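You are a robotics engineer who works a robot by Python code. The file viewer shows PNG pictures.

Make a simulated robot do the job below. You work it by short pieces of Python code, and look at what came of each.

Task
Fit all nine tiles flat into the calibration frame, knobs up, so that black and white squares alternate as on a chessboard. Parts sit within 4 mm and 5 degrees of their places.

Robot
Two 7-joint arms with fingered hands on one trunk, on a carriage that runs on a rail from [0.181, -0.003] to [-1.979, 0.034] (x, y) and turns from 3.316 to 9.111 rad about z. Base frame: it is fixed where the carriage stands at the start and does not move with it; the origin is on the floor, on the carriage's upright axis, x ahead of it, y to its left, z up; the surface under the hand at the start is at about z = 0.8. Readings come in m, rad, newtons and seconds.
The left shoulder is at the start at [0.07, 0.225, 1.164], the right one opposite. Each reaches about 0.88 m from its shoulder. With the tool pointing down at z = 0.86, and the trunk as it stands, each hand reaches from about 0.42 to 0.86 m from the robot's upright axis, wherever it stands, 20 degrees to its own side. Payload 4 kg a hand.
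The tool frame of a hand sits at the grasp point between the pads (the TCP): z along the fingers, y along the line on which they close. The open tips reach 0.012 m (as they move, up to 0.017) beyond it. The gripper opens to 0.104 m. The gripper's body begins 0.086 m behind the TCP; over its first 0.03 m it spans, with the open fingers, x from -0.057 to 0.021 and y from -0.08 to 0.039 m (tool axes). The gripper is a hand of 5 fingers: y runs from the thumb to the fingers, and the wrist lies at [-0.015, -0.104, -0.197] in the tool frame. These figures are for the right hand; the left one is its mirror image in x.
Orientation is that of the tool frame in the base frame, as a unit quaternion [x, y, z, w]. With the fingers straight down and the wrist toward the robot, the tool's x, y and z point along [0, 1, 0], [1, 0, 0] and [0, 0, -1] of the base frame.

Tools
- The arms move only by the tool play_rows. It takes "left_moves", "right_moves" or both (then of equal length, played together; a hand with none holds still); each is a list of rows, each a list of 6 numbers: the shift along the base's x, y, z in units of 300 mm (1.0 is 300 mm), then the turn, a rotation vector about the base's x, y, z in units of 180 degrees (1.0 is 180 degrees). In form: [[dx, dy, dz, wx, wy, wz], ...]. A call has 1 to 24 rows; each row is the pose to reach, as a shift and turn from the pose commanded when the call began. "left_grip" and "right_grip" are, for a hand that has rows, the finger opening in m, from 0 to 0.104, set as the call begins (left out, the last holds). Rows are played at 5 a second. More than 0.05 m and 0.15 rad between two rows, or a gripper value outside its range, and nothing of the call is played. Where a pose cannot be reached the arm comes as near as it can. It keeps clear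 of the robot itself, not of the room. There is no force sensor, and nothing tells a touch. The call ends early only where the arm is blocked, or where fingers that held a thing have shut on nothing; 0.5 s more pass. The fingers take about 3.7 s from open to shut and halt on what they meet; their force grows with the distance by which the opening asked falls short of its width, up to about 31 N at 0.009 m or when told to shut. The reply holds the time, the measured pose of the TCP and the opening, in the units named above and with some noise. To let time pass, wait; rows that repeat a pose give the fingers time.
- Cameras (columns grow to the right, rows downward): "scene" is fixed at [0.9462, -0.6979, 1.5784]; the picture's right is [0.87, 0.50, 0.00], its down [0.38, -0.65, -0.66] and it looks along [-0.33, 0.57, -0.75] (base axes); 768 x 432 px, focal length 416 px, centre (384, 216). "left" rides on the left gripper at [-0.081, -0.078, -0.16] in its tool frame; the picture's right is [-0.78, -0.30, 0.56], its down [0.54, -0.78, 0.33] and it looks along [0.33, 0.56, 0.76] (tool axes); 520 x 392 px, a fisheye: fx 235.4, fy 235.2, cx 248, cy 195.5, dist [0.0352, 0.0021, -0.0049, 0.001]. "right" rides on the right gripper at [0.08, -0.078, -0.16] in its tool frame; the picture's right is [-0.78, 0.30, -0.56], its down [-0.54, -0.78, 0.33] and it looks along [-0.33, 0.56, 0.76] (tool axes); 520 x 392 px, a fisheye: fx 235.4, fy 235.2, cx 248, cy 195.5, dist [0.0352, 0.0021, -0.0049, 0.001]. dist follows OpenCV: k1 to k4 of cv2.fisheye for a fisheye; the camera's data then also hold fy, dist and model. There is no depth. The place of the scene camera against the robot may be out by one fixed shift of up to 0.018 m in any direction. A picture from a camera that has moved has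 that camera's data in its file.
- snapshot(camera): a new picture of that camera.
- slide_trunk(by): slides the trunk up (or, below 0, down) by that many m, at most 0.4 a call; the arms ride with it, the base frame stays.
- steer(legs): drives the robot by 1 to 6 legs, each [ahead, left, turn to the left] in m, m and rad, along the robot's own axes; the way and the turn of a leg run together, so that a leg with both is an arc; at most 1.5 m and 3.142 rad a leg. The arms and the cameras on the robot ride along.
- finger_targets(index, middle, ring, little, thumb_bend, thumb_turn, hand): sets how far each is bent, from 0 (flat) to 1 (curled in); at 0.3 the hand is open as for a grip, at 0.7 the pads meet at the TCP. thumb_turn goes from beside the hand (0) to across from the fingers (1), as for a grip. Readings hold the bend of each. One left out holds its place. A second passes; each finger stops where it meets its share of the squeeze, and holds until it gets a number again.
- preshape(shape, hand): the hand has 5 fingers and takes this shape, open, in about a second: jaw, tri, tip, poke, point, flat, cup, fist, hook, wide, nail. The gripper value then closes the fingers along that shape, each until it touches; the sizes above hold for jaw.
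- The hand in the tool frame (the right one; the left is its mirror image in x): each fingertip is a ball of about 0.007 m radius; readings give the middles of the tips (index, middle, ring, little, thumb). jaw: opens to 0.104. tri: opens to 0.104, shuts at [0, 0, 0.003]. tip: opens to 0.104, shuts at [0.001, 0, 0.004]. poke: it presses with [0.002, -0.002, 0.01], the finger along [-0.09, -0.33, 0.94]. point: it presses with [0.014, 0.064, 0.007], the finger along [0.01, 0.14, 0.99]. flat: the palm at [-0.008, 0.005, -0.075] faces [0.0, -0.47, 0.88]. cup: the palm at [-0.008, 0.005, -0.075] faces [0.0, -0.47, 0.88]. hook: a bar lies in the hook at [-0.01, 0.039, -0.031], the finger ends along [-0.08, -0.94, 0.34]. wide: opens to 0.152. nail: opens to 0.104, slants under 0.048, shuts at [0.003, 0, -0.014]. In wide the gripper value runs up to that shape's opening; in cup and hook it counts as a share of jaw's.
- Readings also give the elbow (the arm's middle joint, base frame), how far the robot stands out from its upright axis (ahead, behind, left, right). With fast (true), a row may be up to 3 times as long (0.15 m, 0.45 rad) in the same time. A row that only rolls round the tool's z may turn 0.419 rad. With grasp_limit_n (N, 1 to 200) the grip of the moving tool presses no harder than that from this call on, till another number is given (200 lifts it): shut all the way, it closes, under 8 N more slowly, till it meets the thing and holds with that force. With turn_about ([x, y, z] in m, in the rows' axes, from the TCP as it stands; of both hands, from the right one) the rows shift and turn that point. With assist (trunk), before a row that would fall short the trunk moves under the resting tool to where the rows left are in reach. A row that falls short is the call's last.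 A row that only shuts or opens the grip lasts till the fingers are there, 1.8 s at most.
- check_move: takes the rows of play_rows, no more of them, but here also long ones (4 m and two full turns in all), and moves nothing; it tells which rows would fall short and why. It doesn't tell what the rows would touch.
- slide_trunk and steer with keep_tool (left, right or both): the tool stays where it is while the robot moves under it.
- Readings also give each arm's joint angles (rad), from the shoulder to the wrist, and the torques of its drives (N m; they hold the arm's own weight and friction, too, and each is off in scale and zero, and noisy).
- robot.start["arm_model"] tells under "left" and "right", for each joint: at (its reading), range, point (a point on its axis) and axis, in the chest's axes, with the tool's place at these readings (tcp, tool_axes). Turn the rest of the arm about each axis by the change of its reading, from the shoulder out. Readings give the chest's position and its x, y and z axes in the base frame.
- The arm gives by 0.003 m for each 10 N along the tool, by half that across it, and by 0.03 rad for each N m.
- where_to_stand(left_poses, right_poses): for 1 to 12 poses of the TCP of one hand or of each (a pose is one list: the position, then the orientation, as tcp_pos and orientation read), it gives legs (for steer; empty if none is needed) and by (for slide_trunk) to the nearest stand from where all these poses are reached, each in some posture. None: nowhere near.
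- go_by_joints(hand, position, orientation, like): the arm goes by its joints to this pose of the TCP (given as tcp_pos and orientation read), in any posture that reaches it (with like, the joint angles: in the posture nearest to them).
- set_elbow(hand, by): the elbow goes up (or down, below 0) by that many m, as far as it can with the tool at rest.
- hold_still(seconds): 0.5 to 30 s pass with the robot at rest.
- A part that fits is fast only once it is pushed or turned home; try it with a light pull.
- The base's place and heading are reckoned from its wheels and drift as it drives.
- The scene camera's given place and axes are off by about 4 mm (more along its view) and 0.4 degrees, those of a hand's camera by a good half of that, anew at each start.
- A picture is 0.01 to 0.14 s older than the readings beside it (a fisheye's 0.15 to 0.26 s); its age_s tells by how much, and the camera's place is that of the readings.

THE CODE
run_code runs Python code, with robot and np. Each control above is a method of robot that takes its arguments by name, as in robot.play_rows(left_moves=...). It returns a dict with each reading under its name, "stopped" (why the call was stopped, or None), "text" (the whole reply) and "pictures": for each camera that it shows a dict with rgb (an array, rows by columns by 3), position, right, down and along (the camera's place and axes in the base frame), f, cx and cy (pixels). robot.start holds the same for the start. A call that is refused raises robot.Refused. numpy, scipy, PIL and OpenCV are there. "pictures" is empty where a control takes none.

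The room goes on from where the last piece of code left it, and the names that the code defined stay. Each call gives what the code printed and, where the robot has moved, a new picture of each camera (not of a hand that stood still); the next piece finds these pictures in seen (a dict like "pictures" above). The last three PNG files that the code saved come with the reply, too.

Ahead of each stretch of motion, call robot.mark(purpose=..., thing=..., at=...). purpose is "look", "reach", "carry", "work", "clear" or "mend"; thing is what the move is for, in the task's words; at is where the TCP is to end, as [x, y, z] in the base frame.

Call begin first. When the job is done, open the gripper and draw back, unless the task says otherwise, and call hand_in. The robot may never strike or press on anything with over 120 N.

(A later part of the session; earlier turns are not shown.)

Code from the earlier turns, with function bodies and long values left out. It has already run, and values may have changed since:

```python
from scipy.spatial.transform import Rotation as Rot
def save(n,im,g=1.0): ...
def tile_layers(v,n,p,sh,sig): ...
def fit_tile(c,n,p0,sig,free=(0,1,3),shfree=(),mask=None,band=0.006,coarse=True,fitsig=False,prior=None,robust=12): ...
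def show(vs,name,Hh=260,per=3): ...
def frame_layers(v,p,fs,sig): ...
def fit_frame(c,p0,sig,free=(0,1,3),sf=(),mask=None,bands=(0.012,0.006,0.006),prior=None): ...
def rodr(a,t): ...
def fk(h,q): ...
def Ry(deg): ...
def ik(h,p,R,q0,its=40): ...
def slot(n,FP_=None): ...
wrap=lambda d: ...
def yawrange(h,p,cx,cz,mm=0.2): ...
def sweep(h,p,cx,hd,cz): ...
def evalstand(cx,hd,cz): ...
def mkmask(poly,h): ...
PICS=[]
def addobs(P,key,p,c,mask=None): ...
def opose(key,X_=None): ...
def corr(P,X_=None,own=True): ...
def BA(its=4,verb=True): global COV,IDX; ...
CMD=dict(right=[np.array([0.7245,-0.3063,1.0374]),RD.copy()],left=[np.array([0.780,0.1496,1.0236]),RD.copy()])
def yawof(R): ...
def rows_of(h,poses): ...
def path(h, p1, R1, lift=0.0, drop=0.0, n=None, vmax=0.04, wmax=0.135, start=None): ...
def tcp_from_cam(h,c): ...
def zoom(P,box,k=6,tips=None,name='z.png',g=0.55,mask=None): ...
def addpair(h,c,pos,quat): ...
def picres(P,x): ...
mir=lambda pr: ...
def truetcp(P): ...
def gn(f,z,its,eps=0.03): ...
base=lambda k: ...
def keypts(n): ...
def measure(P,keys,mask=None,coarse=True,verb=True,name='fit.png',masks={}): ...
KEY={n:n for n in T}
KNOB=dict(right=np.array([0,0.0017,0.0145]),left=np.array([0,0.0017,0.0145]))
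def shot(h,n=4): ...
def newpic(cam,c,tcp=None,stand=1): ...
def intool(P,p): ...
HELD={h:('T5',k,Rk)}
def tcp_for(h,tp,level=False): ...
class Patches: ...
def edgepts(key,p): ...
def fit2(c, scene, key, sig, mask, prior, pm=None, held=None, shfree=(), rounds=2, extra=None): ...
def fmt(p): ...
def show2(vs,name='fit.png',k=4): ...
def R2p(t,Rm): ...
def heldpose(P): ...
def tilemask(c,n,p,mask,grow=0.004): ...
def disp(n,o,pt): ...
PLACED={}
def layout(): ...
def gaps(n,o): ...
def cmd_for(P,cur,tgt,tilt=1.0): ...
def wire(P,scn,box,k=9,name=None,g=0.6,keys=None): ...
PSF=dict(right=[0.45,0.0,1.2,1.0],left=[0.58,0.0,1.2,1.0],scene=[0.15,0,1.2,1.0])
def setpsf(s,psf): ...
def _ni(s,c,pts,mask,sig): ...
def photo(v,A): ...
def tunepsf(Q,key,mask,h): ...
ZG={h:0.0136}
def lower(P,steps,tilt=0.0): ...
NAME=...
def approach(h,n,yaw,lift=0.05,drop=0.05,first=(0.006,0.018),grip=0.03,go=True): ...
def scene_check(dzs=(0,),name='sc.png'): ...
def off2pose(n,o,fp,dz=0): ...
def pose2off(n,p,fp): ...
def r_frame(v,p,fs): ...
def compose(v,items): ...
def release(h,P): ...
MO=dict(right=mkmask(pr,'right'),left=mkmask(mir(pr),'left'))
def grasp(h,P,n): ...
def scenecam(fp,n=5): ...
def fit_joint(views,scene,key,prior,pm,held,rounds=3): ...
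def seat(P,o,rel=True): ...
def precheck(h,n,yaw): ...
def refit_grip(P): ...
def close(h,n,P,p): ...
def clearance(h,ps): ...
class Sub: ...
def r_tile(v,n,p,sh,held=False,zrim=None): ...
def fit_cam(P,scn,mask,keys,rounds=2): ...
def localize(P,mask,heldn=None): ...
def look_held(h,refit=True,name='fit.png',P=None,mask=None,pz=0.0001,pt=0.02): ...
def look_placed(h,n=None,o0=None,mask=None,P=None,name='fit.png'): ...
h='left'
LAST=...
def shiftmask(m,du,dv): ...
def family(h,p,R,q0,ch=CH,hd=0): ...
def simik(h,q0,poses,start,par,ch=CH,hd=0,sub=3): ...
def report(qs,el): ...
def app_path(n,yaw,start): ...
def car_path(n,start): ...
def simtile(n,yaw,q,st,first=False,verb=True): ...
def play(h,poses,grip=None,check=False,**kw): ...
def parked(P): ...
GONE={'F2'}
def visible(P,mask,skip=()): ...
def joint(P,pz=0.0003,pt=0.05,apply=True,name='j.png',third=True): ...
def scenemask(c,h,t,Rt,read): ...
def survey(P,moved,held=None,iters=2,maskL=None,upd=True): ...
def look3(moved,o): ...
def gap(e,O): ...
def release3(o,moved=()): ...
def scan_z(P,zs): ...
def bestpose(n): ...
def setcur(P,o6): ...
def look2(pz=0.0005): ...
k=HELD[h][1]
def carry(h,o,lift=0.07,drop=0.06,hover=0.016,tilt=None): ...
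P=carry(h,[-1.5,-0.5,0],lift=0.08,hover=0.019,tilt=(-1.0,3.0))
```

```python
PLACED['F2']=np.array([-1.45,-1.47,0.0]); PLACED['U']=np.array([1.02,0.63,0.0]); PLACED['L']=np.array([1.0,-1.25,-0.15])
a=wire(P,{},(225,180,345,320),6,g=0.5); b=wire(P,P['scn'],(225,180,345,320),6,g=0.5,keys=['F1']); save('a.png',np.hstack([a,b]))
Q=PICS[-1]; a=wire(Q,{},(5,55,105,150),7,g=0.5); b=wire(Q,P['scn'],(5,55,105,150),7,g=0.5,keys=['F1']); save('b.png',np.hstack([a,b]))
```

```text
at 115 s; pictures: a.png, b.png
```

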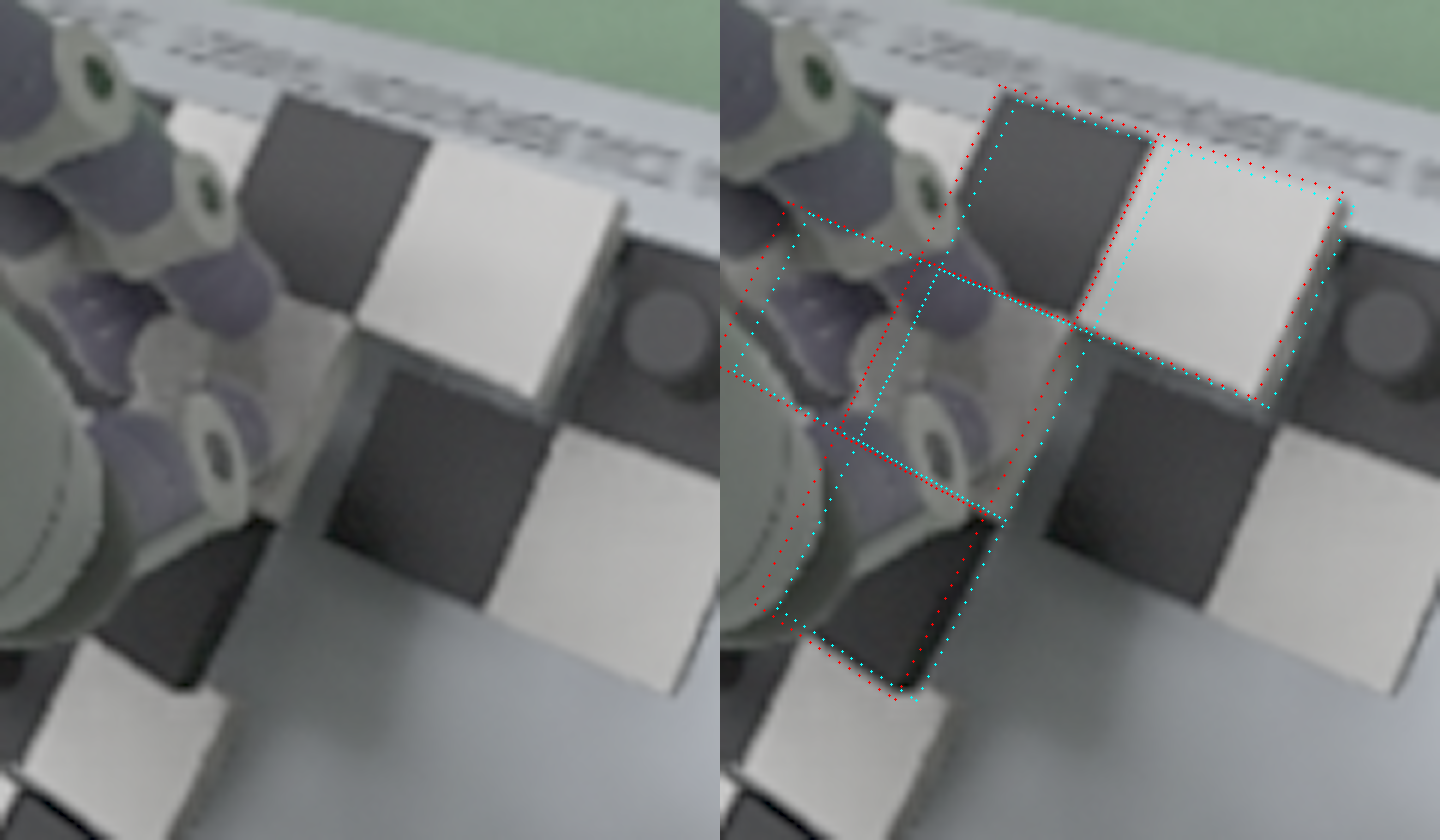

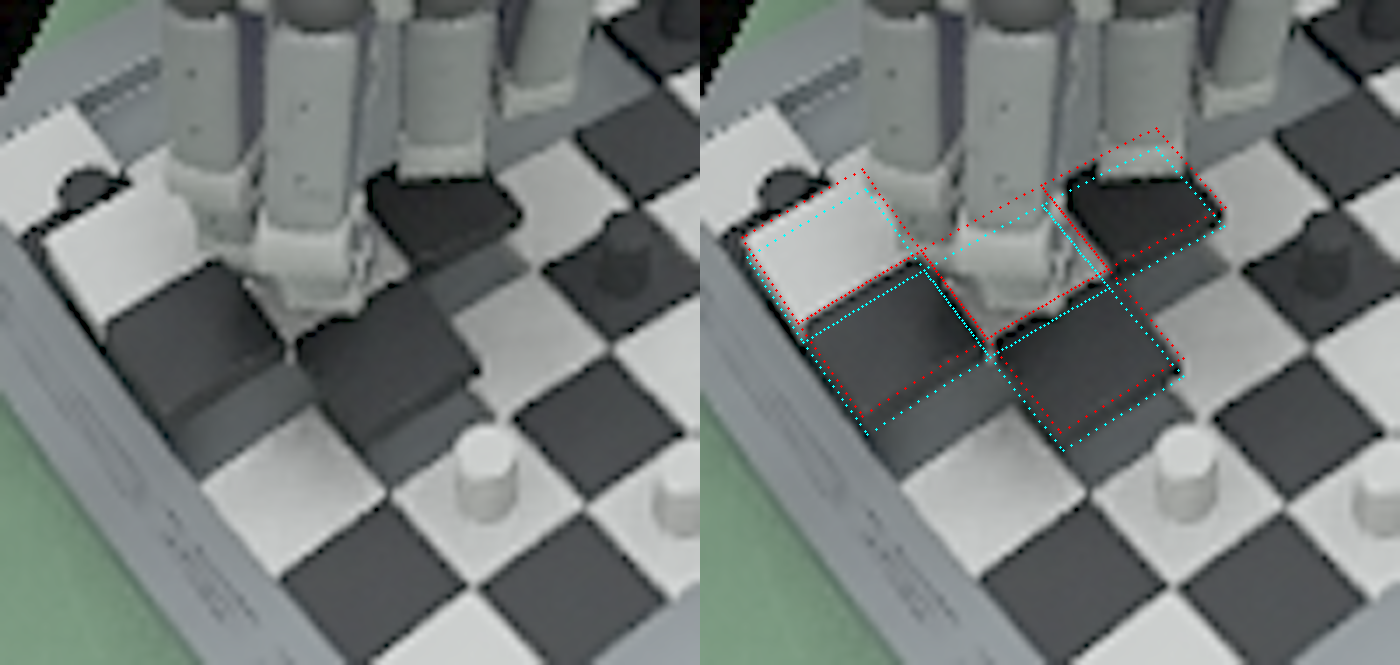

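```python
def lower6(P,steps):
    h=P['cam']; n=HELD[h][0]; s=P['scn']; ps=[]
    for o in steps:
        p=off2pose(n,o[:3],s['frame'],o[3]*1e-3); p[4:]=np.radians(o[4:6]); ps.append(cmd_for(P,s[n],p,1.0))
    print(' move mm',((ps[-1][0]-CMD[h][0])*1e3).round(2),'deg',np.degrees(Rot.from_matrix(ps[-1][1]@CMD[h][1].T).as_rotvec()).round(2)); r=play(h,ps); print(r['left_fingertips']); return r
o0=P['o'].copy(); o1=np.array([-1.8,-0.3,0,10.3,0,3.3])
r=lower6(P,[o0+(o1-o0)*np.array([a,a,a,b,a,a]) for a,b in[(0.5,0.2),(0.9,0.55),(1,0.85),(1,1)]]); P=look2()
```

```text
move mm [ 1.36 -2.09 -9.98] deg [-0.65  2.58  1.8 ]
left t 116.2 stopped None tcp [0.6433, -0.0905, 0.8377] yaw -131.2 err mm [-1.1  0.7  0.3] mrad [-0.  1.  2.] w 0.0049
[[-0.0099, 0.0071, 0.0038], [0.0094, 0.0079, 0.0037], [0.0254, -0.0044, -0.0663], [0.0371, -0.0049, -0.0713], [0.0001, -0.0106, 0.003]]
left cam-tcp [ 0.6434 -0.0912  0.8377] err mm [-1.   0.   0.4] mrad [ 0.2 -0.1  0.9]
 cam fit [] [ 1.   0.3  2.3  2.8  0.6 -0.4] -> [-0.3  0.7  0.3  0.6 -2.4 -0.6] rms 7.3
 in-hand change mm [-0.04 -0.05  0.08] deg [-0.16 -0.28 -0.08] rms 5.8
 true-cmd mm [-1.31  0.76  0.67] knob in tool [ 1.19  0.87 15.91] torq [17.78, -1.26, 6.76, 3.23, 0.75, 0.16, -0.1]
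F1 [dx dy yaw dz tx ty] [-1.53 -1.72 -0.33 10.32 -0.46  3.08] gaps {'+xF2': 0.56, '+xS': 1.24, '+yS': 1.97, '-xT5': -0.31, '-xwall': -0.37, '-yF2': 0.05, '-yT5': -0.1}
 cam fit [] [-0.9 -1.9  0.3  0.3  0.4 -0.6] -> [-0.8 -2.3  0.6  1.1  1.6 -0.5] rms 6.5
JOINT F1 [-1.5  -1.69 -0.23 10.38 -0.45  2.9 ] [(41, 5.8), (12, 14.8), (22, 8.2)] knob [ 1.19  0.83 15.85] {'+xF2': 0.55, '+xS': 1.29, '+yS': 2.02, '-xT5': -0.2, '-xwall': -0.31, '-yF2': 0.17, '-yT5': -0.03}
MEAN [-1.52 -1.7  -0.28 10.35 -0.45  2.99] {'+xF2': 0.55, '+xS': 1.27, '+yS': 2.0, '-xT5': -0.26, '-xwall': -0.34, '-yF2': 0.11, '-yT5': -0.07}
at 116 s; pictures: scene, left
```

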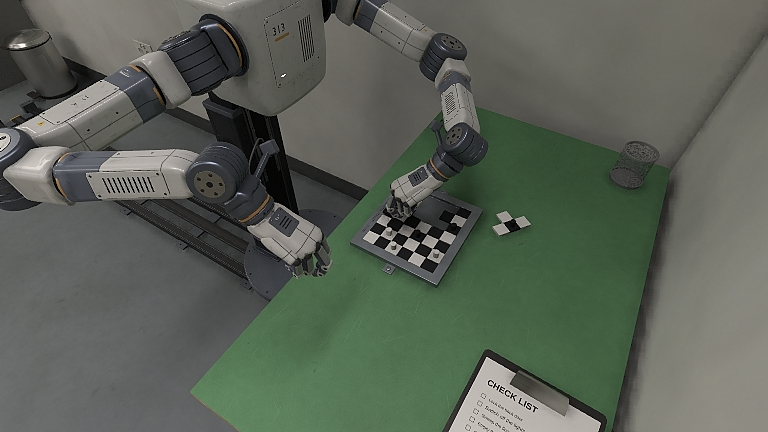

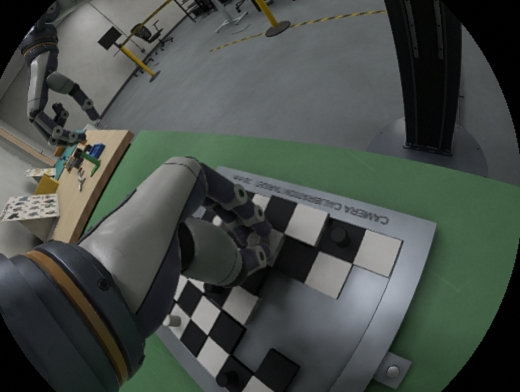

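```python
r=lower6(P,[[-1.6,-0.7,-0.15,9.6,-0.3,3],[-1.6,-0.45,-0.1,8.2,-0.3,3],[-1.4,-0.45,-0.1,6.9,-0.3,3]]); P=look2()
```

```text
move mm [ 0.14  1.21 -3.44] deg [0.16 0.01 0.17]
left t 117.1 stopped None tcp [0.6456, -0.0904, 0.8349] yaw -131.2 err mm [ 1.  -0.4  1. ] mrad [-3.  1. -1.] w 0.0049
[[-0.0099, 0.0071, 0.0038], [0.0094, 0.0079, 0.0037], [0.0254, -0.0044, -0.0663], [0.0371, -0.0049, -0.0713], [0.0001, -0.0106, 0.003]]
left cam-tcp [ 0.6446 -0.0906  0.8336] err mm [ 0.1 -0.6 -0.4] mrad [-2.6 -2.  -2.6]
 cam fit [] [-0.1  0.8  3.2  1.9  1.6 -0.1] -> [-1.4  1.1  1.6  1.4 -1.4 -0.1] rms 7.1
 in-hand change mm [-0.13  0.05  0.08] deg [ 0.01 -0.16  0.01] rms 5.1
 true-cmd mm [-1.31  0.48  1.27] knob in tool [ 1.05  0.9  15.81] torq [17.79, -1.48, 7.05, 2.79, 0.79, 0.06, -0.12]
F1 [dx dy yaw dz tx ty] [-1.6  -0.61 -0.28  7.64 -0.61  2.94] gaps {'+xF2': 0.63, '+xS': 1.35, '+yS': 0.9, '-xT5': -0.34, '-xwall': -0.42, '-yF2': 1.2, '-yT5': 1.03}
 cam fit [] [-0.9 -1.8  0.3  0.3  0.4 -0.6] -> [-0.7 -2.3  0.7  1.4  1.9 -0.5] rms 6.6
JOINT F1 [-1.54 -0.48 -0.21  7.77 -0.45  2.91] [(40, 5.2), (12, 16.7), (22, 9.9)] knob [ 1.    0.78 15.67] {'+xF2': 0.6, '+xS': 1.35, '+yS': 0.82, '-xT5': -0.23, '-xwall': -0.35, '-yF2': 1.39, '-yT5': 1.18}
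MEAN [-1.57 -0.54 -0.24  7.71 -0.53  2.93] {'+xF2': 0.62, '+xS': 1.35, '+yS': 0.86, '-xT5': -0.28, '-xwall': -0.38, '-yF2': 1.3, '-yT5': 1.1}
at 117 s; pictures: scene
```

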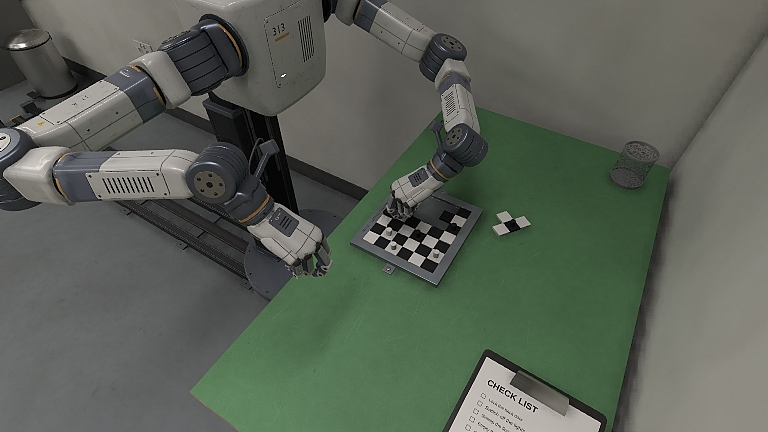

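```python
r=lower6(P,[[-1.2,-0.55,-0.15,6.5,-0.5,2.9],[-0.35,-0.55,-0.1,6.0,-0.5,2.9],[-0.3,-0.55,-0.1,5.2,-0.5,2.6],[-0.2,-0.55,-0.1,3.8,-0.3,1.8],[-0.2,-0.55,-0.1,2.5,-0.1,0.5]]); print(r['left_joint torques']); P=look2()
```

```text
move mm [ 0.7  -0.15 -5.15] deg [ 0.44 -2.43  0.14]
left t 118.3 stopped None tcp [0.6464, -0.0912, 0.83] yaw -130.9 err mm [ 1.1 -1.   1.2] mrad [-1.  1.  2.] w 0.004
[[-0.0079, 0.0074, 0.0034], [0.0094, 0.0079, 0.0037], [0.0254, -0.0044, -0.0663], [0.0371, -0.0049, -0.0713], [0.0001, -0.0106, 0.003]]
[17.49, -0.8, 7.23, 3.12, 0.57, 0.28, -0.08]
left cam-tcp [ 0.6463 -0.0917  0.8297] err mm [ 1.  -1.5  0.9] mrad [0.8 0.4 1. ]
 cam fit [] [ 0.5 -0.   4.4 -0.5  0.4 -0.3] -> [-1.7  3.1  0.6 -0.7  2.1 -1.4] rms 12.7
 in-hand change mm [0.52 0.17 0.09] deg [ 1.17 -0.   -0.29] rms 6.9
 true-cmd mm [-0.74  1.56  1.52] knob in tool [ 1.31  0.38 15.62] torq [17.49, -0.8, 7.23, 3.12, 0.57, 0.28, -0.08]
F1 [dx dy yaw dz tx ty] [ 0.82  0.63  1.22  2.88 -0.04  0.54] gaps {'+xF2': -2.67, '+xS': -0.29, '+yS': 0.04, '-xT5': 2.56, '-xwall': 1.11, '-yF2': 2.98, '-yT5': 1.25}
 cam fit [] [-0.8 -1.9  0.3  0.2  0.5 -0.7] -> [-0.5 -2.4  0.8  1.1  2.5  0.3] rms 11.6
JOINT F1 [ 0.79  0.53  1.25  2.88 -0.1   0.19] [(40, 6.9), (11, 18.2), (20, 11.1)] knob [ 1.35  0.47 15.62] {'+xF2': -2.67, '+xS': -0.25, '+yS': 0.13, '-xT5': 2.54, '-xwall': 1.06, '-yF2': 2.89, '-yT5': 1.13}
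MEAN [ 0.81  0.58  1.24  2.88 -0.07  0.37] {'+xF2': -2.67, '+xS': -0.27, '+yS': 0.09, '-xT5': 2.55, '-xwall': 1.09, '-yF2': 2.93, '-yT5': 1.19}
at 118 s; pictures: scene, left
```

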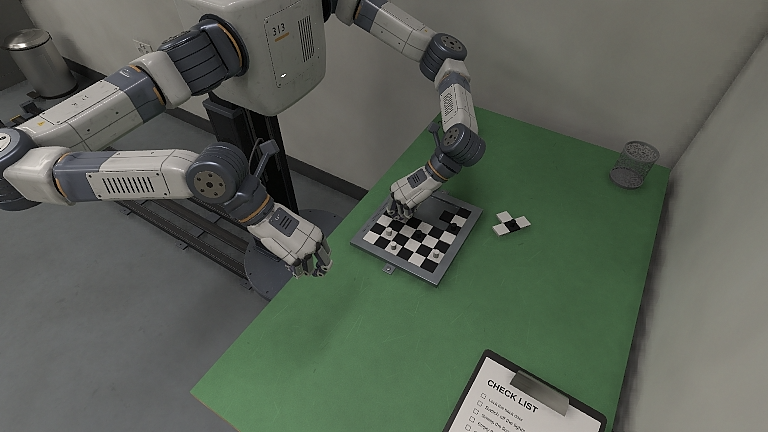

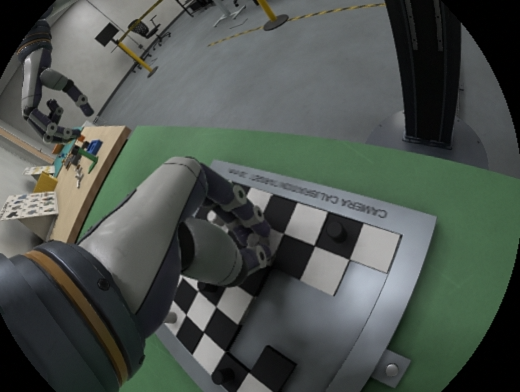

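```python
o2=[-0.9,-1.3,0.1]; r=lower(P,[([0,-0.4,0.6],2.5),(o2,1.8),(o2,0.5),(o2,-1.0)],tilt=0.5); print(r['left_fingertips'],r['left_joint torques'])
PLACED['F2']=np.array([0.9,-1.3,0]); P=look3(['F2','S'],None)
if abs(P['o'][3])<1.2: P=release3(P['o'][:3],['F2','S'])
```

```text
move mm [-1.76 -1.86 -3.88] deg [ 0.03 -0.18 -1.14]
left t 119.3 stopped None tcp [0.6439, -0.0919, 0.8277] yaw -131.8 err mm [0.4 0.1 2.8] mrad [-1. -0.  5.] w 0.004
[[-0.0079, 0.0074, 0.0034], [0.009, 0.0081, 0.0033], [0.0254, -0.0044, -0.0663], [0.0371, -0.0049, -0.0713], [0.0001, -0.0106, 0.003]] [15.0, -3.0, 5.17, 2.54, 0.47, 0.29, -0.16]
left cam-tcp [ 0.6435 -0.0928  0.8288] err mm [-0.  -0.7  3.9] mrad [-2.3  0.2  2. ]
 cam fit [] [ 1.8  1.   3.8  0.9 -0.5  0.9] -> [-0.1  2.  -0.8  4.6  0.6 -1. ] rms 7.6
by hand pose [-0.14 -1.43  0.17  0.48  0.08  0.09]
  left [-0.2  2.1 -0.9  4.1  1.  -1.1] 7.5
  right [-0.8 -2.6  0.4  1.7  1.8 -0.6] 5.8
  left [-0.2  2.  -1.1  3.4 -1.1 -0.4] 7.5
  right [-1.  -2.5  0.5  1.2  1.1 -0.9] 6.9
T5 [-1.06 -1.08 -0.02] [(7, 8.7), (21, 19.9), (37, 9.7)]
I [-1.21 -1.18 -0.08] [(21, 16.8), (29, 7.9)]
U [ 1.07  0.56 -0.13] [(51, 5.4), (21, 13.9), (12, 8.2)]
S [ 0.09 -0.14  1.2 ] [(76, 7.4), (10, 9.7)]
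F2 [ 1.71 -1.13 -0.05] [(28, 5.6), (24, 17.3), (24, 9.2)]
L [ 0.95 -1.03 -0.07] [(28, 7.0), (19, 17.0), (26, 8.9)]
F1 [ 0.18 -0.95  0.51  1.32 -0.57 -1.21] [(40, 6.0), (10, 18.6), (19, 11.2)]
[ 0.00125125 -0.00015449  0.0144514 ]
F2 {'+xL': -0.18, '+xU': -0.2, '+yL': 0.72, '-xT5': 3.29, '-yI': 0.64, '-yT5': 0.53}
S {'+ywall': 1.07, '-xwall': 0.4}
F1 {'+xF2': 1.67, '+xS': 1.17, '+yS': 1.46, '-xT5': 1.92, '-xwall': 1.04, '-yF2': 0.84, '-yT5': 0.27}
true-cmd [-0.23  1.29  2.78]
at 119 s; pictures: scene
```

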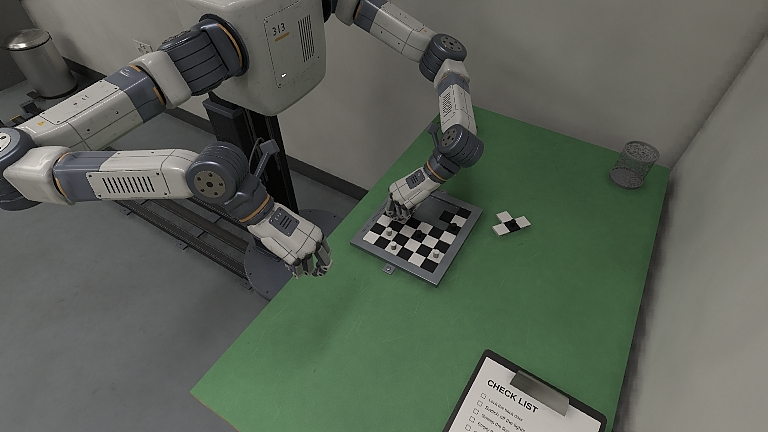

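```python
P=release3(P['o'][:3],['F2','S']); print(LAST['left_joint torques']); zoom(PICS[-1],(0,20,180,180),k=6,name='a.png'); bestpose('T4')
```

```text
left t 120.7 stopped None tcp [0.6438, -0.0933, 0.8264] yaw -132.0 err mm [ 0.3 -1.3  1.5] mrad [-1. -0.  2.] w 0.03
left cam-tcp [ 0.6439 -0.0935  0.8256] err mm [ 0.4 -1.5  0.8] mrad [-1.   0.9  1.1]
 cam fit [] [-0.4  1.1  1.5  1.9  3.  -0.6] -> [-1.3  1.1  0.3  5.1  0.9  0.6] rms 11.6
  free fit F1 [ 0.1  -0.95 -0.06  1.33  0.6   0.32]
  placed F1 [-0.11 -1.68  0.17] was [ 0.18 -0.95  0.51] n 41 rms 7.4
  placed L [ 0.97 -0.9   0.07] was [ 0.95 -1.03 -0.07] n 28 rms 7.4
  placed F2 [ 1.71 -1.24 -0.2 ] was [ 1.71 -1.13 -0.05] n 24 rms 6.0
  placed S [2.5  0.   4.67] was [ 0.09 -0.14  1.2 ] n 75 rms 8.2
  placed U [ 1.15  0.54 -0.19] was [ 1.07  0.56 -0.13] n 47 rms 4.5
  placed T5 [-1.14 -1.12 -0.04] was [-1.06 -1.08 -0.02] n 5 rms 6.6
  left [-1.3  1.3  0.2  3.1  1.5 -0.9] 7.2
  right [-0.6 -2.6  0.8  1.1  2.   0.2] 5.4
  left [-1.3  1.2  0.   2.2 -0.3 -0.1] 7.6
  right [-0.9 -2.4  0.5  1.   0.4 -0.4] 6.7
T5 [-1.01 -1.01  0.09] [(5, 7.0), (21, 18.8), (36, 8.4)]
I [-1.21 -1.16 -0.02] [(21, 16.5), (29, 7.3)]
U [ 1.04  0.58 -0.14] [(48, 4.6), (21, 13.3), (12, 7.6)]
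S [2.62 0.16 4.61] [(75, 8.1), (10, 9.7)]
F2 [ 1.71 -1.12 -0.15] [(24, 5.9), (23, 16.8), (23, 8.1)]
L [ 0.91 -0.96 -0.08] [(28, 7.4), (19, 16.7), (26, 8.5)]
F1 [ 0.03 -1.47  0.13] [(41, 5.9), (10, 16.7), (16, 9.9)]
F1 {'+xF2': 2.09, '+xS': 4.45, '+yS': 1.08, '-xT5': 1.71, '-xwall': 1.18, '-yF2': 0.12, '-yT5': 0.07}
F2 {'+xL': -0.22, '+xU': -0.27, '+yF1': 0.12, '+yL': 0.81, '-xF1': 2.09, '-xT5': 3.13, '-yI': 0.51, '-yT5': 0.42}
S {'+ywall': -0.12, '-xF1': 4.45, '-xwall': 0.25, '-yF1': 1.08}
[16.69, 0.46, 5.79, 2.65, 0.18, -0.38, -0.05]
best T4 [3.33 0.1  1.07] {'+xU': -2.05, '+yU': 0.24, '-xS': -2.07, '-yF1': 1.25, '-yF2': 1.45, '-yU': 0.25}
at 121 s; pictures: scene, left, fit.png, a.png
```

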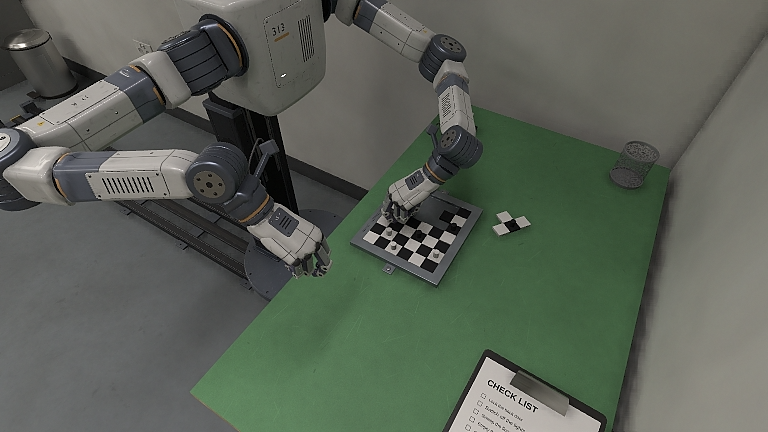

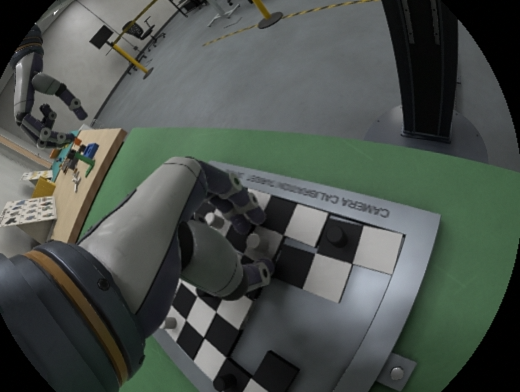

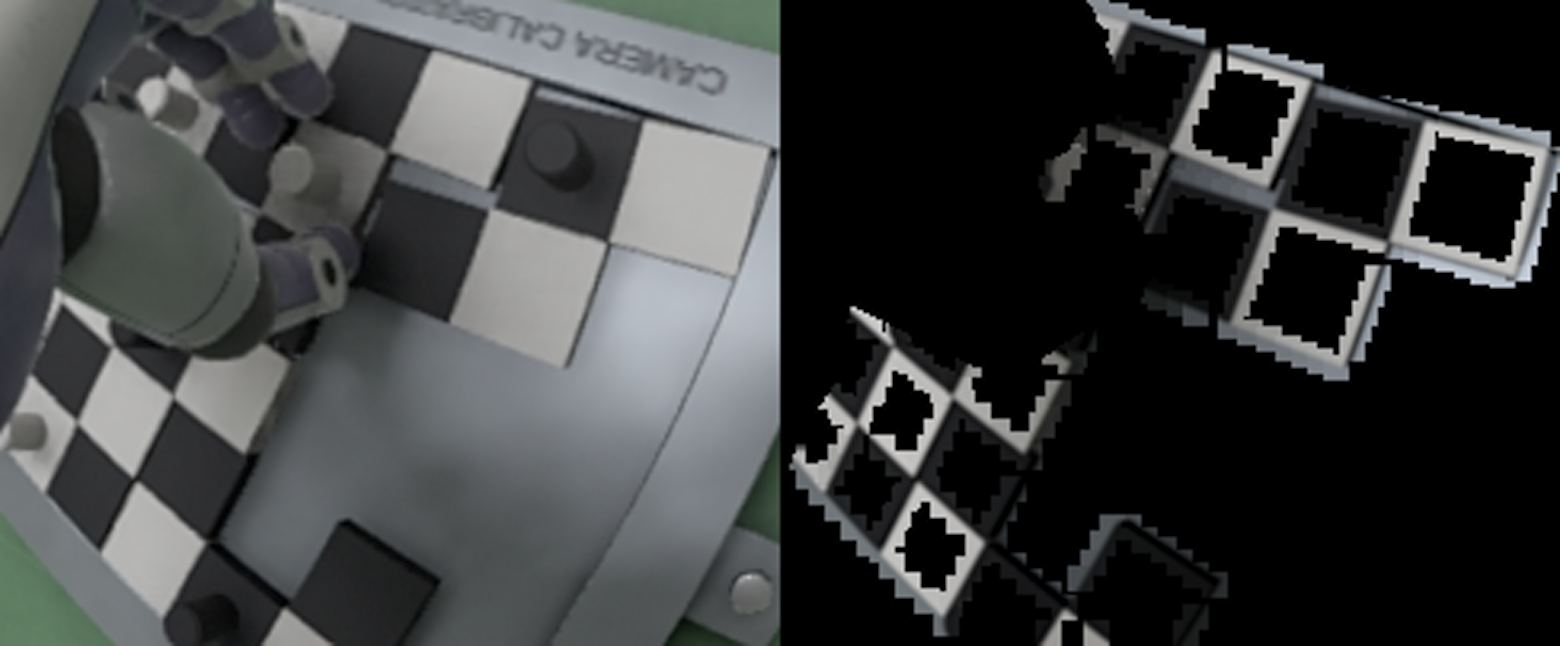

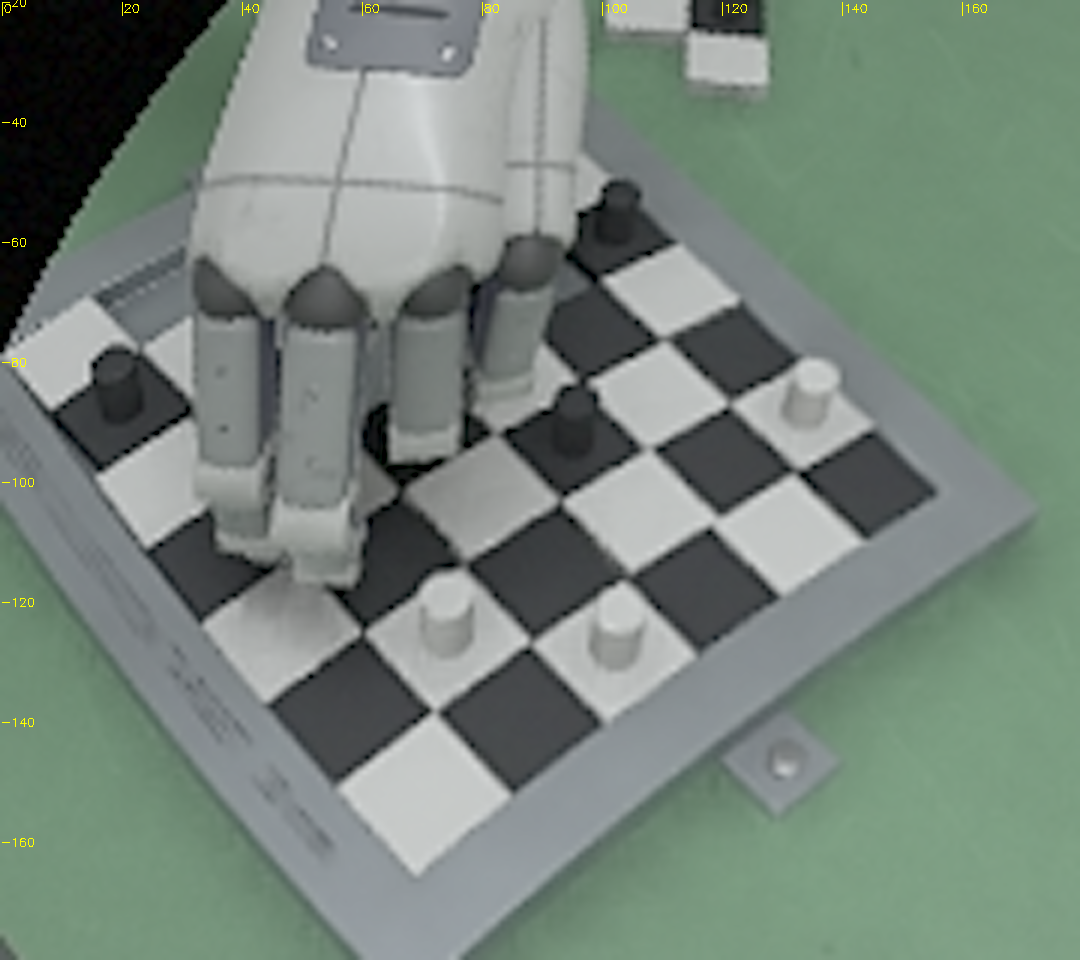

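```python
print(LAST['left_fingertips'],(intool(P,P['scn']['F1'])[0]*1e3).round(2))
d=np.array([-0.0075,0.001,-0.0003]); p0,R0=CMD[h]
robot.mark(purpose="mend",thing=NAME['S'],at=(p0+d).tolist())
r=play(h,[(p0+d*s,R0) for s in(0.25,0.6,0.87,1)]); print(r['left_fingertips'],r['left_joint torques'])
def relook(moved,guesses={}):
    P=shot('left'); m=MO['left']
    for k in moved: m=tilemask(corr(P),k,off2pose(k,PLACED[k],opose('frame')),m)
    c,scn=localize(P,m)
    for k,gs in guesses.items():
        res=[]
        for g in gs:
            s2=dict(scn); s2[k]=off2pose(k,g,scn['frame']); v=fit2(c,s2,k,PSF['left'],MO['left'],[.003,.003,0,.05,0,0]); res.append((v.rms,pose2off(k,v.p,scn['frame'])[:3]))
        PLACED[k]=min(res,key=lambda a:a[0])[1]
    survey(P,moved); zoom(P,(160,140,440,392),k=4); return P
P=relook(['S','F1'],{'S':[PLACED['S'],[1,0,2.5],[-0.5,0,0.3]]})
```

```text
[[-0.0081, 0.0199, 0.0033], [0.0086, 0.0204, 0.0046], [0.0245, -0.0066, -0.0562], [0.0358, -0.0079, -0.0618], [0.0018, -0.0235, 0.0021]] [ 1.13 -1.38 13.72]
left t 121.8 stopped None tcp [0.6367, -0.0928, 0.8262] yaw -132.0 err mm [ 0.7 -1.8  1.6] mrad [-4. -2.  2.] w 0.0265
[[-0.0081, 0.0199, 0.0033], [0.0086, 0.0204, 0.0046], [0.0245, -0.0066, -0.0562], [0.0358, -0.0079, -0.0618], [0.0006, -0.0203, 0.003]] [14.82, 0.58, 4.57, 2.65, 0.3, -0.78, 0.21]
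left cam-tcp [ 0.6363 -0.0934  0.826 ] err mm [ 0.3 -2.3  1.4] mrad [-2.6 -0.3  0.7]
 cam fit [] [1.1 1.2 1.3 1.7 2.6 0.6] -> [ 0.5  1.8  0.8  3.2  1.1 -1.7] rms 6.8
  left [ 0.4  1.9  0.8  3.1  1.2 -1.6] 6.9
  right [-0.6 -2.6  0.6  1.6  1.6  0.1] 6.0
  left [ 0.4  1.8  0.7  2.8 -0.3 -1.2] 7.6
  right [-0.8 -2.4  0.4  1.1  0.2 -0.1] 6.7
T5 [-0.99 -0.98  0.1 ] [(4, 4.8), (20, 18.9), (35, 8.7)]
I [-1.18 -1.1  -0.02] [(21, 16.3), (29, 7.3)]
U [ 1.01  0.64 -0.09] [(43, 4.9), (21, 13.2), (14, 7.3)]
S [2.6  0.15 4.65] [(73, 8.8), (7, 10.6)]
F2 [ 1.68 -1.12 -0.07] [(25, 6.4), (24, 16.8), (26, 8.1)]
L [ 0.91 -0.92 -0.03] [(28, 7.6), (19, 16.5), (26, 8.4)]
F1 [ 0.01 -1.37  0.37] [(42, 5.3), (11, 16.9), (16, 10.6)]
S {'+ywall': -0.12, '-xF1': 4.66, '-xwall': 0.19, '-yF1': 1.16}
F1 {'+xF2': 1.92, '+xS': 4.66, '+yS': 1.16, '-xT5': 1.73, '-xwall': 0.97, '-yF2': 0.35, '-yT5': -0.04}
at 122 s; pictures: scene, left, z.png
```

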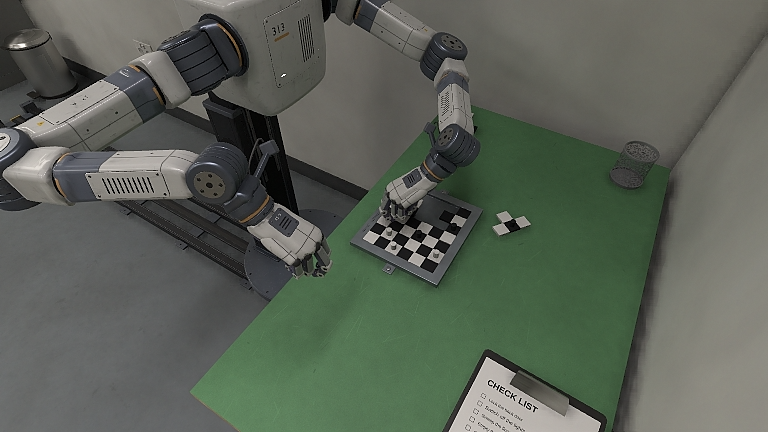

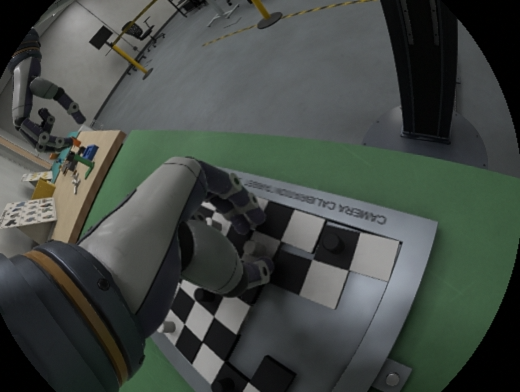

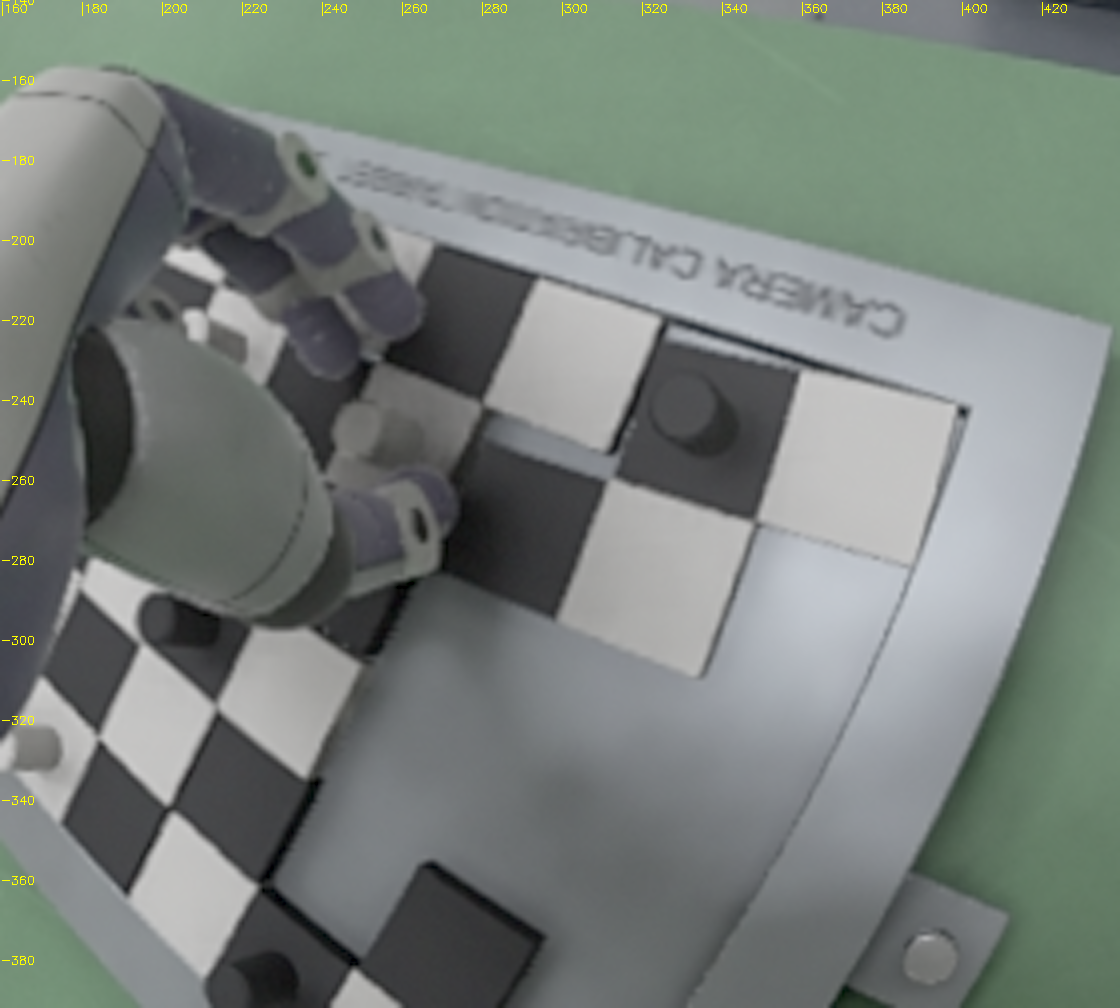

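```python
def approach(h,n,yaw,lift=0.03,drop=0.05,first=((0,0,0.009),(0,0,0.023),(0,0,0.036)),grip=0.03):
    R=Ry(yaw); g=opose(KEY[n])[:3]-R@KNOB[h]; up=[(CMD[h][0]+z,CMD[h][1]) for z in first]
    ps=up+path(h,g+[0,0,0.028],R,lift=lift,drop=drop,start=up[-1] if up else None,vmax=0.035,wmax=0.145)
    r=robot.check_move(**{h+'_moves':rows_of(h,ps)}); print(len(ps),r['text'].split('\n')[0])
    if not r['text'].startswith('every row'): print(r['text']); return
    robot.mark(purpose="reach",thing="knob of the "+NAME[n],at=g.tolist()); play(h,ps,grip=grip)
    P=shot(h); m=measure(P,[KEY[n]],MO[h]); P['k']=intool(P,m[KEY[n]])[0]; print('knob in tool',(P['k']*1e3).round(1),P['read'][h+'_joint angles']); return P
KNOB['left']=np.array([0,0.0012,0.0148])
ys=[y for y in(-58,-50,-40) if precheck(h,'T4',y)]
P=approach(h,'T4',ys[0],first=((0.003,0,0.004),(0.004,0,0.013),(0.004,0,0.026),(0.004,0,0.038))); P=grasp(h,P,'T4')
scene_check()
```

```text
T4 -58 -112 every row is in reach
T4 -50 -104 every row is in reach
T4 -40 -94 every row is in reach
16 every row is in reach
wall 0.148 table 0.165 margin 0.56 j2 end el [0.57 0.3  1.08]
left t 125.4 stopped None tcp [0.8804, 0.0259, 0.8483] yaw -58.0 err mm [ 1.5  0.2 -0.8] mrad [-1.  4.  1.] w 0.0311
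left cam-tcp [0.8796 0.0263 0.8486] err mm [ 0.7  0.6 -0.5] mrad [-0.5  4.7  0.3]
  left T4 d mm [ 2.3 -0.3 -2.3] deg [0.62 0.   0.  ] rms 4.1
knob in tool [ 1.1  2.9 44.5] [1.307, 0.278, -1.421, 0.922, 1.614, -0.892, -0.489]
true-cmd [-1.   0.9  0.9] down [  0.5  -0.3 -28.3]
left t 126.8 stopped None tcp [0.8814, 0.0264, 0.8213] yaw -58.1 err mm [2.  0.9 0.5] mrad [ 1.  4. -2.] w 0.0311
left cam-tcp [0.8805 0.0281 0.8209] err mm [1.1 2.6 0.2] mrad [ 1.   2.1 -0.4]
  left T4 d mm [ 0.4  1.1 -0.3] deg [0.23 0.   0.  ] rms 4.7
knob in tool [-1.4  1.7 15. ]
zs [0.015  0.0149 0.0145]
left t 128.8 stopped None tcp [0.8813, 0.0264, 0.8212] yaw -58.1 err mm [1.9 0.9 0.4] mrad [ 0.  6. -2.] w 0.0054
[[-0.0086, 0.0086, 0.0037], [0.009, 0.0061, 0.0031], [0.025, -0.0063, -0.0623], [0.036, -0.0082, -0.0674], [0.0006, -0.0127, 0.0021]]
left cam-tcp [0.8805 0.028  0.8208] err mm [1.1 2.6 0. ] mrad [ 0.9  2.4 -0.1]
grip: moved mm [ 0.24  2.   -0.08] deg [-1.33 -0.49  0.3 ] rms 5.6 5.9 [-1.04  0.86 14.66]
scene frame mm [-0.1   0.28  0.  ] deg [-0.06  0.    0.  ] 11.8
   T5 [-0.66 -0.68  0.1   0.  ] was [-0.99 -0.98  0.1 ] 18.6
   I [-1.01 -0.84  0.16  0.  ] was [-1.18 -1.1  -0.02] 16.0
   U [0.93 1.12 0.12 0.  ] was [ 1.01  0.64 -0.09] 13.8
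   S [ 2.73 -0.11  4.38  0.  ] was [2.6  0.15 4.65] 16.8
   F2 [ 1.72 -0.67  0.27  0.  ] was [ 1.68 -1.12 -0.07] 17.3
   L [ 1.19 -0.59  0.12  0.  ] was [ 0.91 -0.92 -0.03] 16.5
   F1 [ 0.11 -1.47 -0.11  0.  ] was [ 0.01 -1.37  0.37] 17.8
at 129 s; pictures: scene, left, fit.png, sc.png
```

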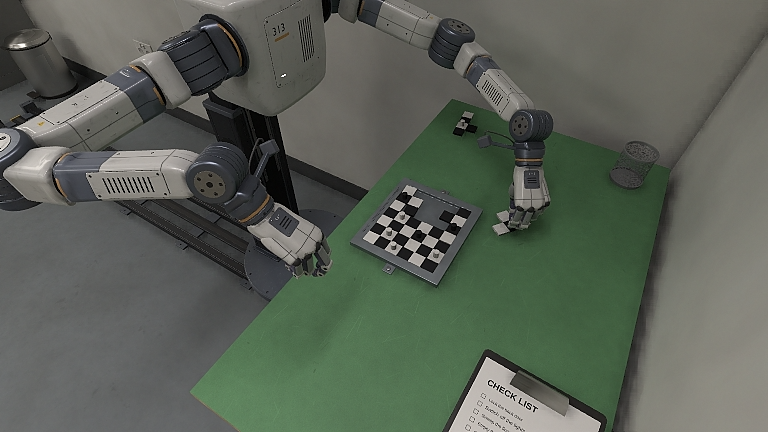

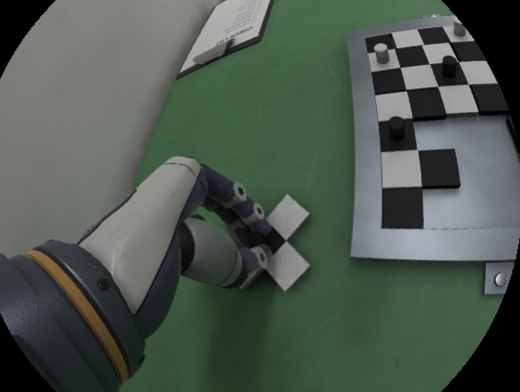

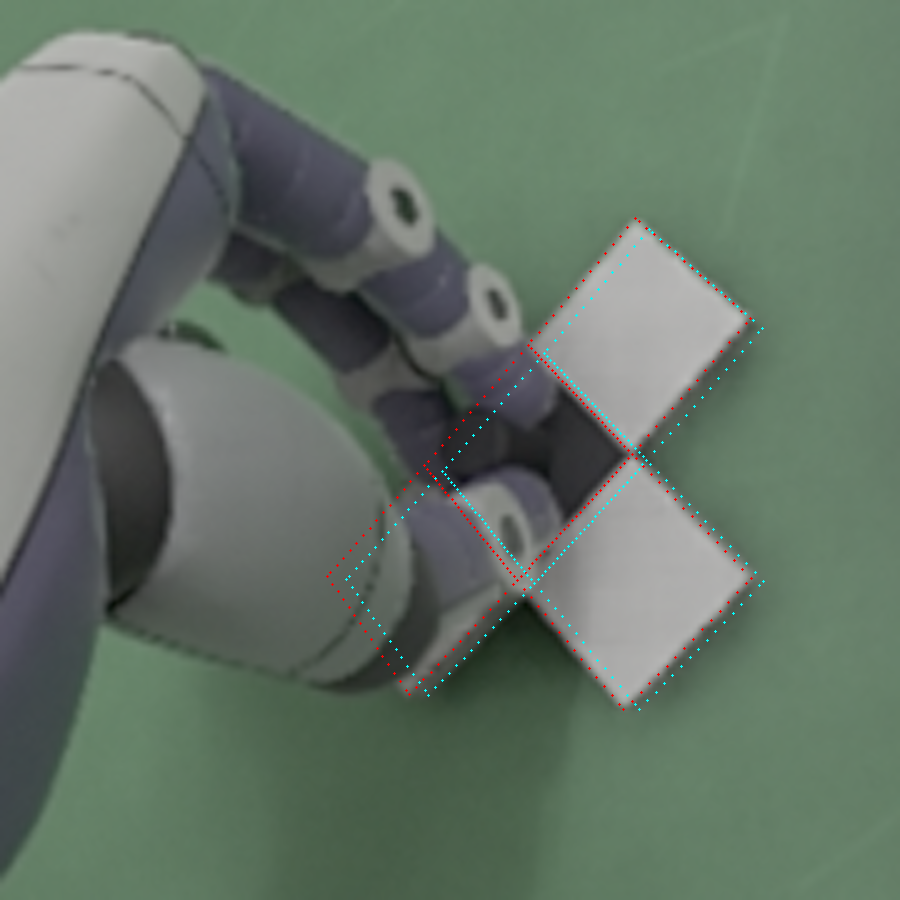

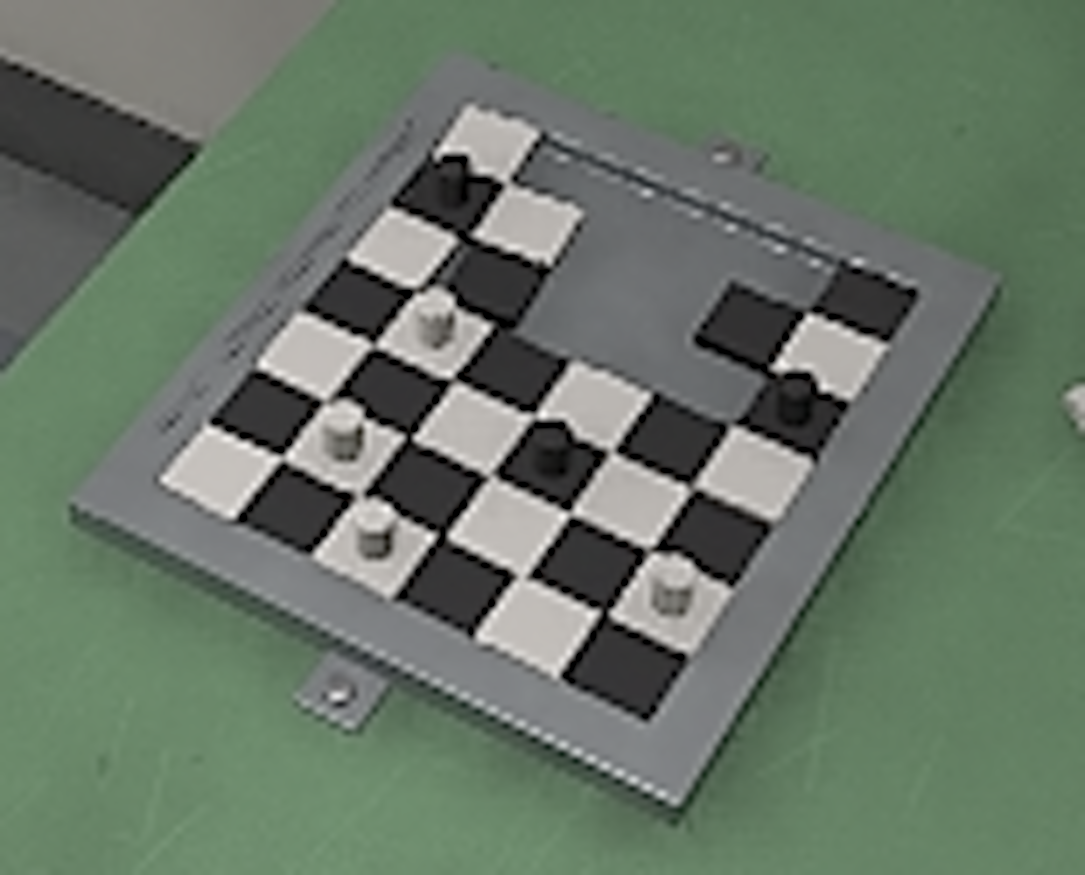

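```python
GONE.add('T4'); P=carry(h,[7.0,-0.2,0],lift=0.08,hover=0.025,tilt=(0,-5.0))
```

```text
12 step 0.145 yaw -110.6 every row is in reach clear 0.007
wall 0.146 table 0.186 margin 0.67 j2 end el [0.57 0.3  1.06]
left t 131.6 stopped None tcp [0.7113, -0.0635, 0.8517] yaw -110.4 err mm [ 0.1 -1.8  0.1] mrad [-2.  0.  3.] w 0.0048
[[-0.0086, 0.0086, 0.0037], [0.009, 0.0061, 0.0031], [0.0245, -0.0043, -0.0649], [0.037, -0.0046, -0.071], [-0.0009, -0.0113, 0.0031]] [1.267, 0.278, -1.442, 1.335, 1.747, -1.117, -1.03]
left cam-tcp [ 0.7118 -0.0633  0.8517] err mm [ 0.6 -1.6  0.1] mrad [-1.2 -0.7  2.1]
 cam fit [] [-1.3 -0.1  1.2 -0.3  2.7 -4. ] -> [-1.6  1.3  1.2  3.   2.5 -0.3] rms 6.3
 in-hand change mm [ 0.08 -0.48 -0.09] deg [ 1.24  0.68 -0.33] rms 6.1
 frame mm [ 0.04 -0.06  0.  ] deg [0.02 0.   0.  ] rms 6.1
  placed T5 [-1.02 -1.01  0.04] was [-0.99 -0.98  0.1 ] n 47 rms 5.5
  placed I [-1.29 -0.77 -0.06] was [-1.18 -1.1  -0.02] n 20 rms 7.5
  placed U [ 0.91  1.1  -0.03] was [ 1.01  0.64 -0.09] n 30 rms 4.0
  placed S [2.6  0.18 4.73] was [2.6  0.15 4.65] n 59 rms 7.9
  placed F2 [ 1.6  -1.32 -0.31] was [ 1.68 -1.12 -0.07] n 21 rms 7.2
  placed F1 [-0.04 -1.48  0.11] was [ 0.01 -1.37  0.37] n 60 rms 7.1
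 true-cmd mm [-1.04 -0.29  1.25] knob in tool [-0.8   1.28 14.75] torq [18.37, -1.24, 7.82, 1.96, 0.51, 0.42, -0.13]
T4 [dx dy yaw dz tx ty] [ 5.94 -0.9   1.32 26.21  0.69 -4.68] gaps {'+xU': -4.74, '+yU': 1.08, '-xS': 0.6, '-yF1': -0.11, '-yF2': 0.41, '-yU': -0.7}
 cam fit [] [-0.8 -2.2  0.2  1.5  0.5 -0.5] -> [-0.5 -2.4  0.4  1.5  0.8  0.3] rms 7.3
JOINT T4 [ 5.88 -0.85  1.68 26.68  0.66 -5.96] [(33, 6.1), (8, 14.7), (10, 10.0)] knob [-0.84  1.24 14.27] {'+xU': -4.78, '+yU': 0.76, '-xS': 0.63, '-yF1': -0.34, '-yF2': 0.36, '-yU': -0.57}
 cam fit [] [-0.8 -2.2  0.3  1.6  0.6 -0.5] -> [-0.5 -2.4  0.4  1.5  0.7  0.1] rms 7.2
JOINT T4 [ 6.01 -0.82  1.7  26.68  0.69 -6.  ] [(33, 6.1), (8, 14.8), (10, 9.9)] knob [-0.72  1.17 14.28] {'+xU': -4.92, '+yU': 0.71, '-xS': 0.77, '-yF1': -0.32, '-yF2': 0.39, '-yU': -0.53}
at 132 s; pictures: scene, left, fit.png, j.png
```

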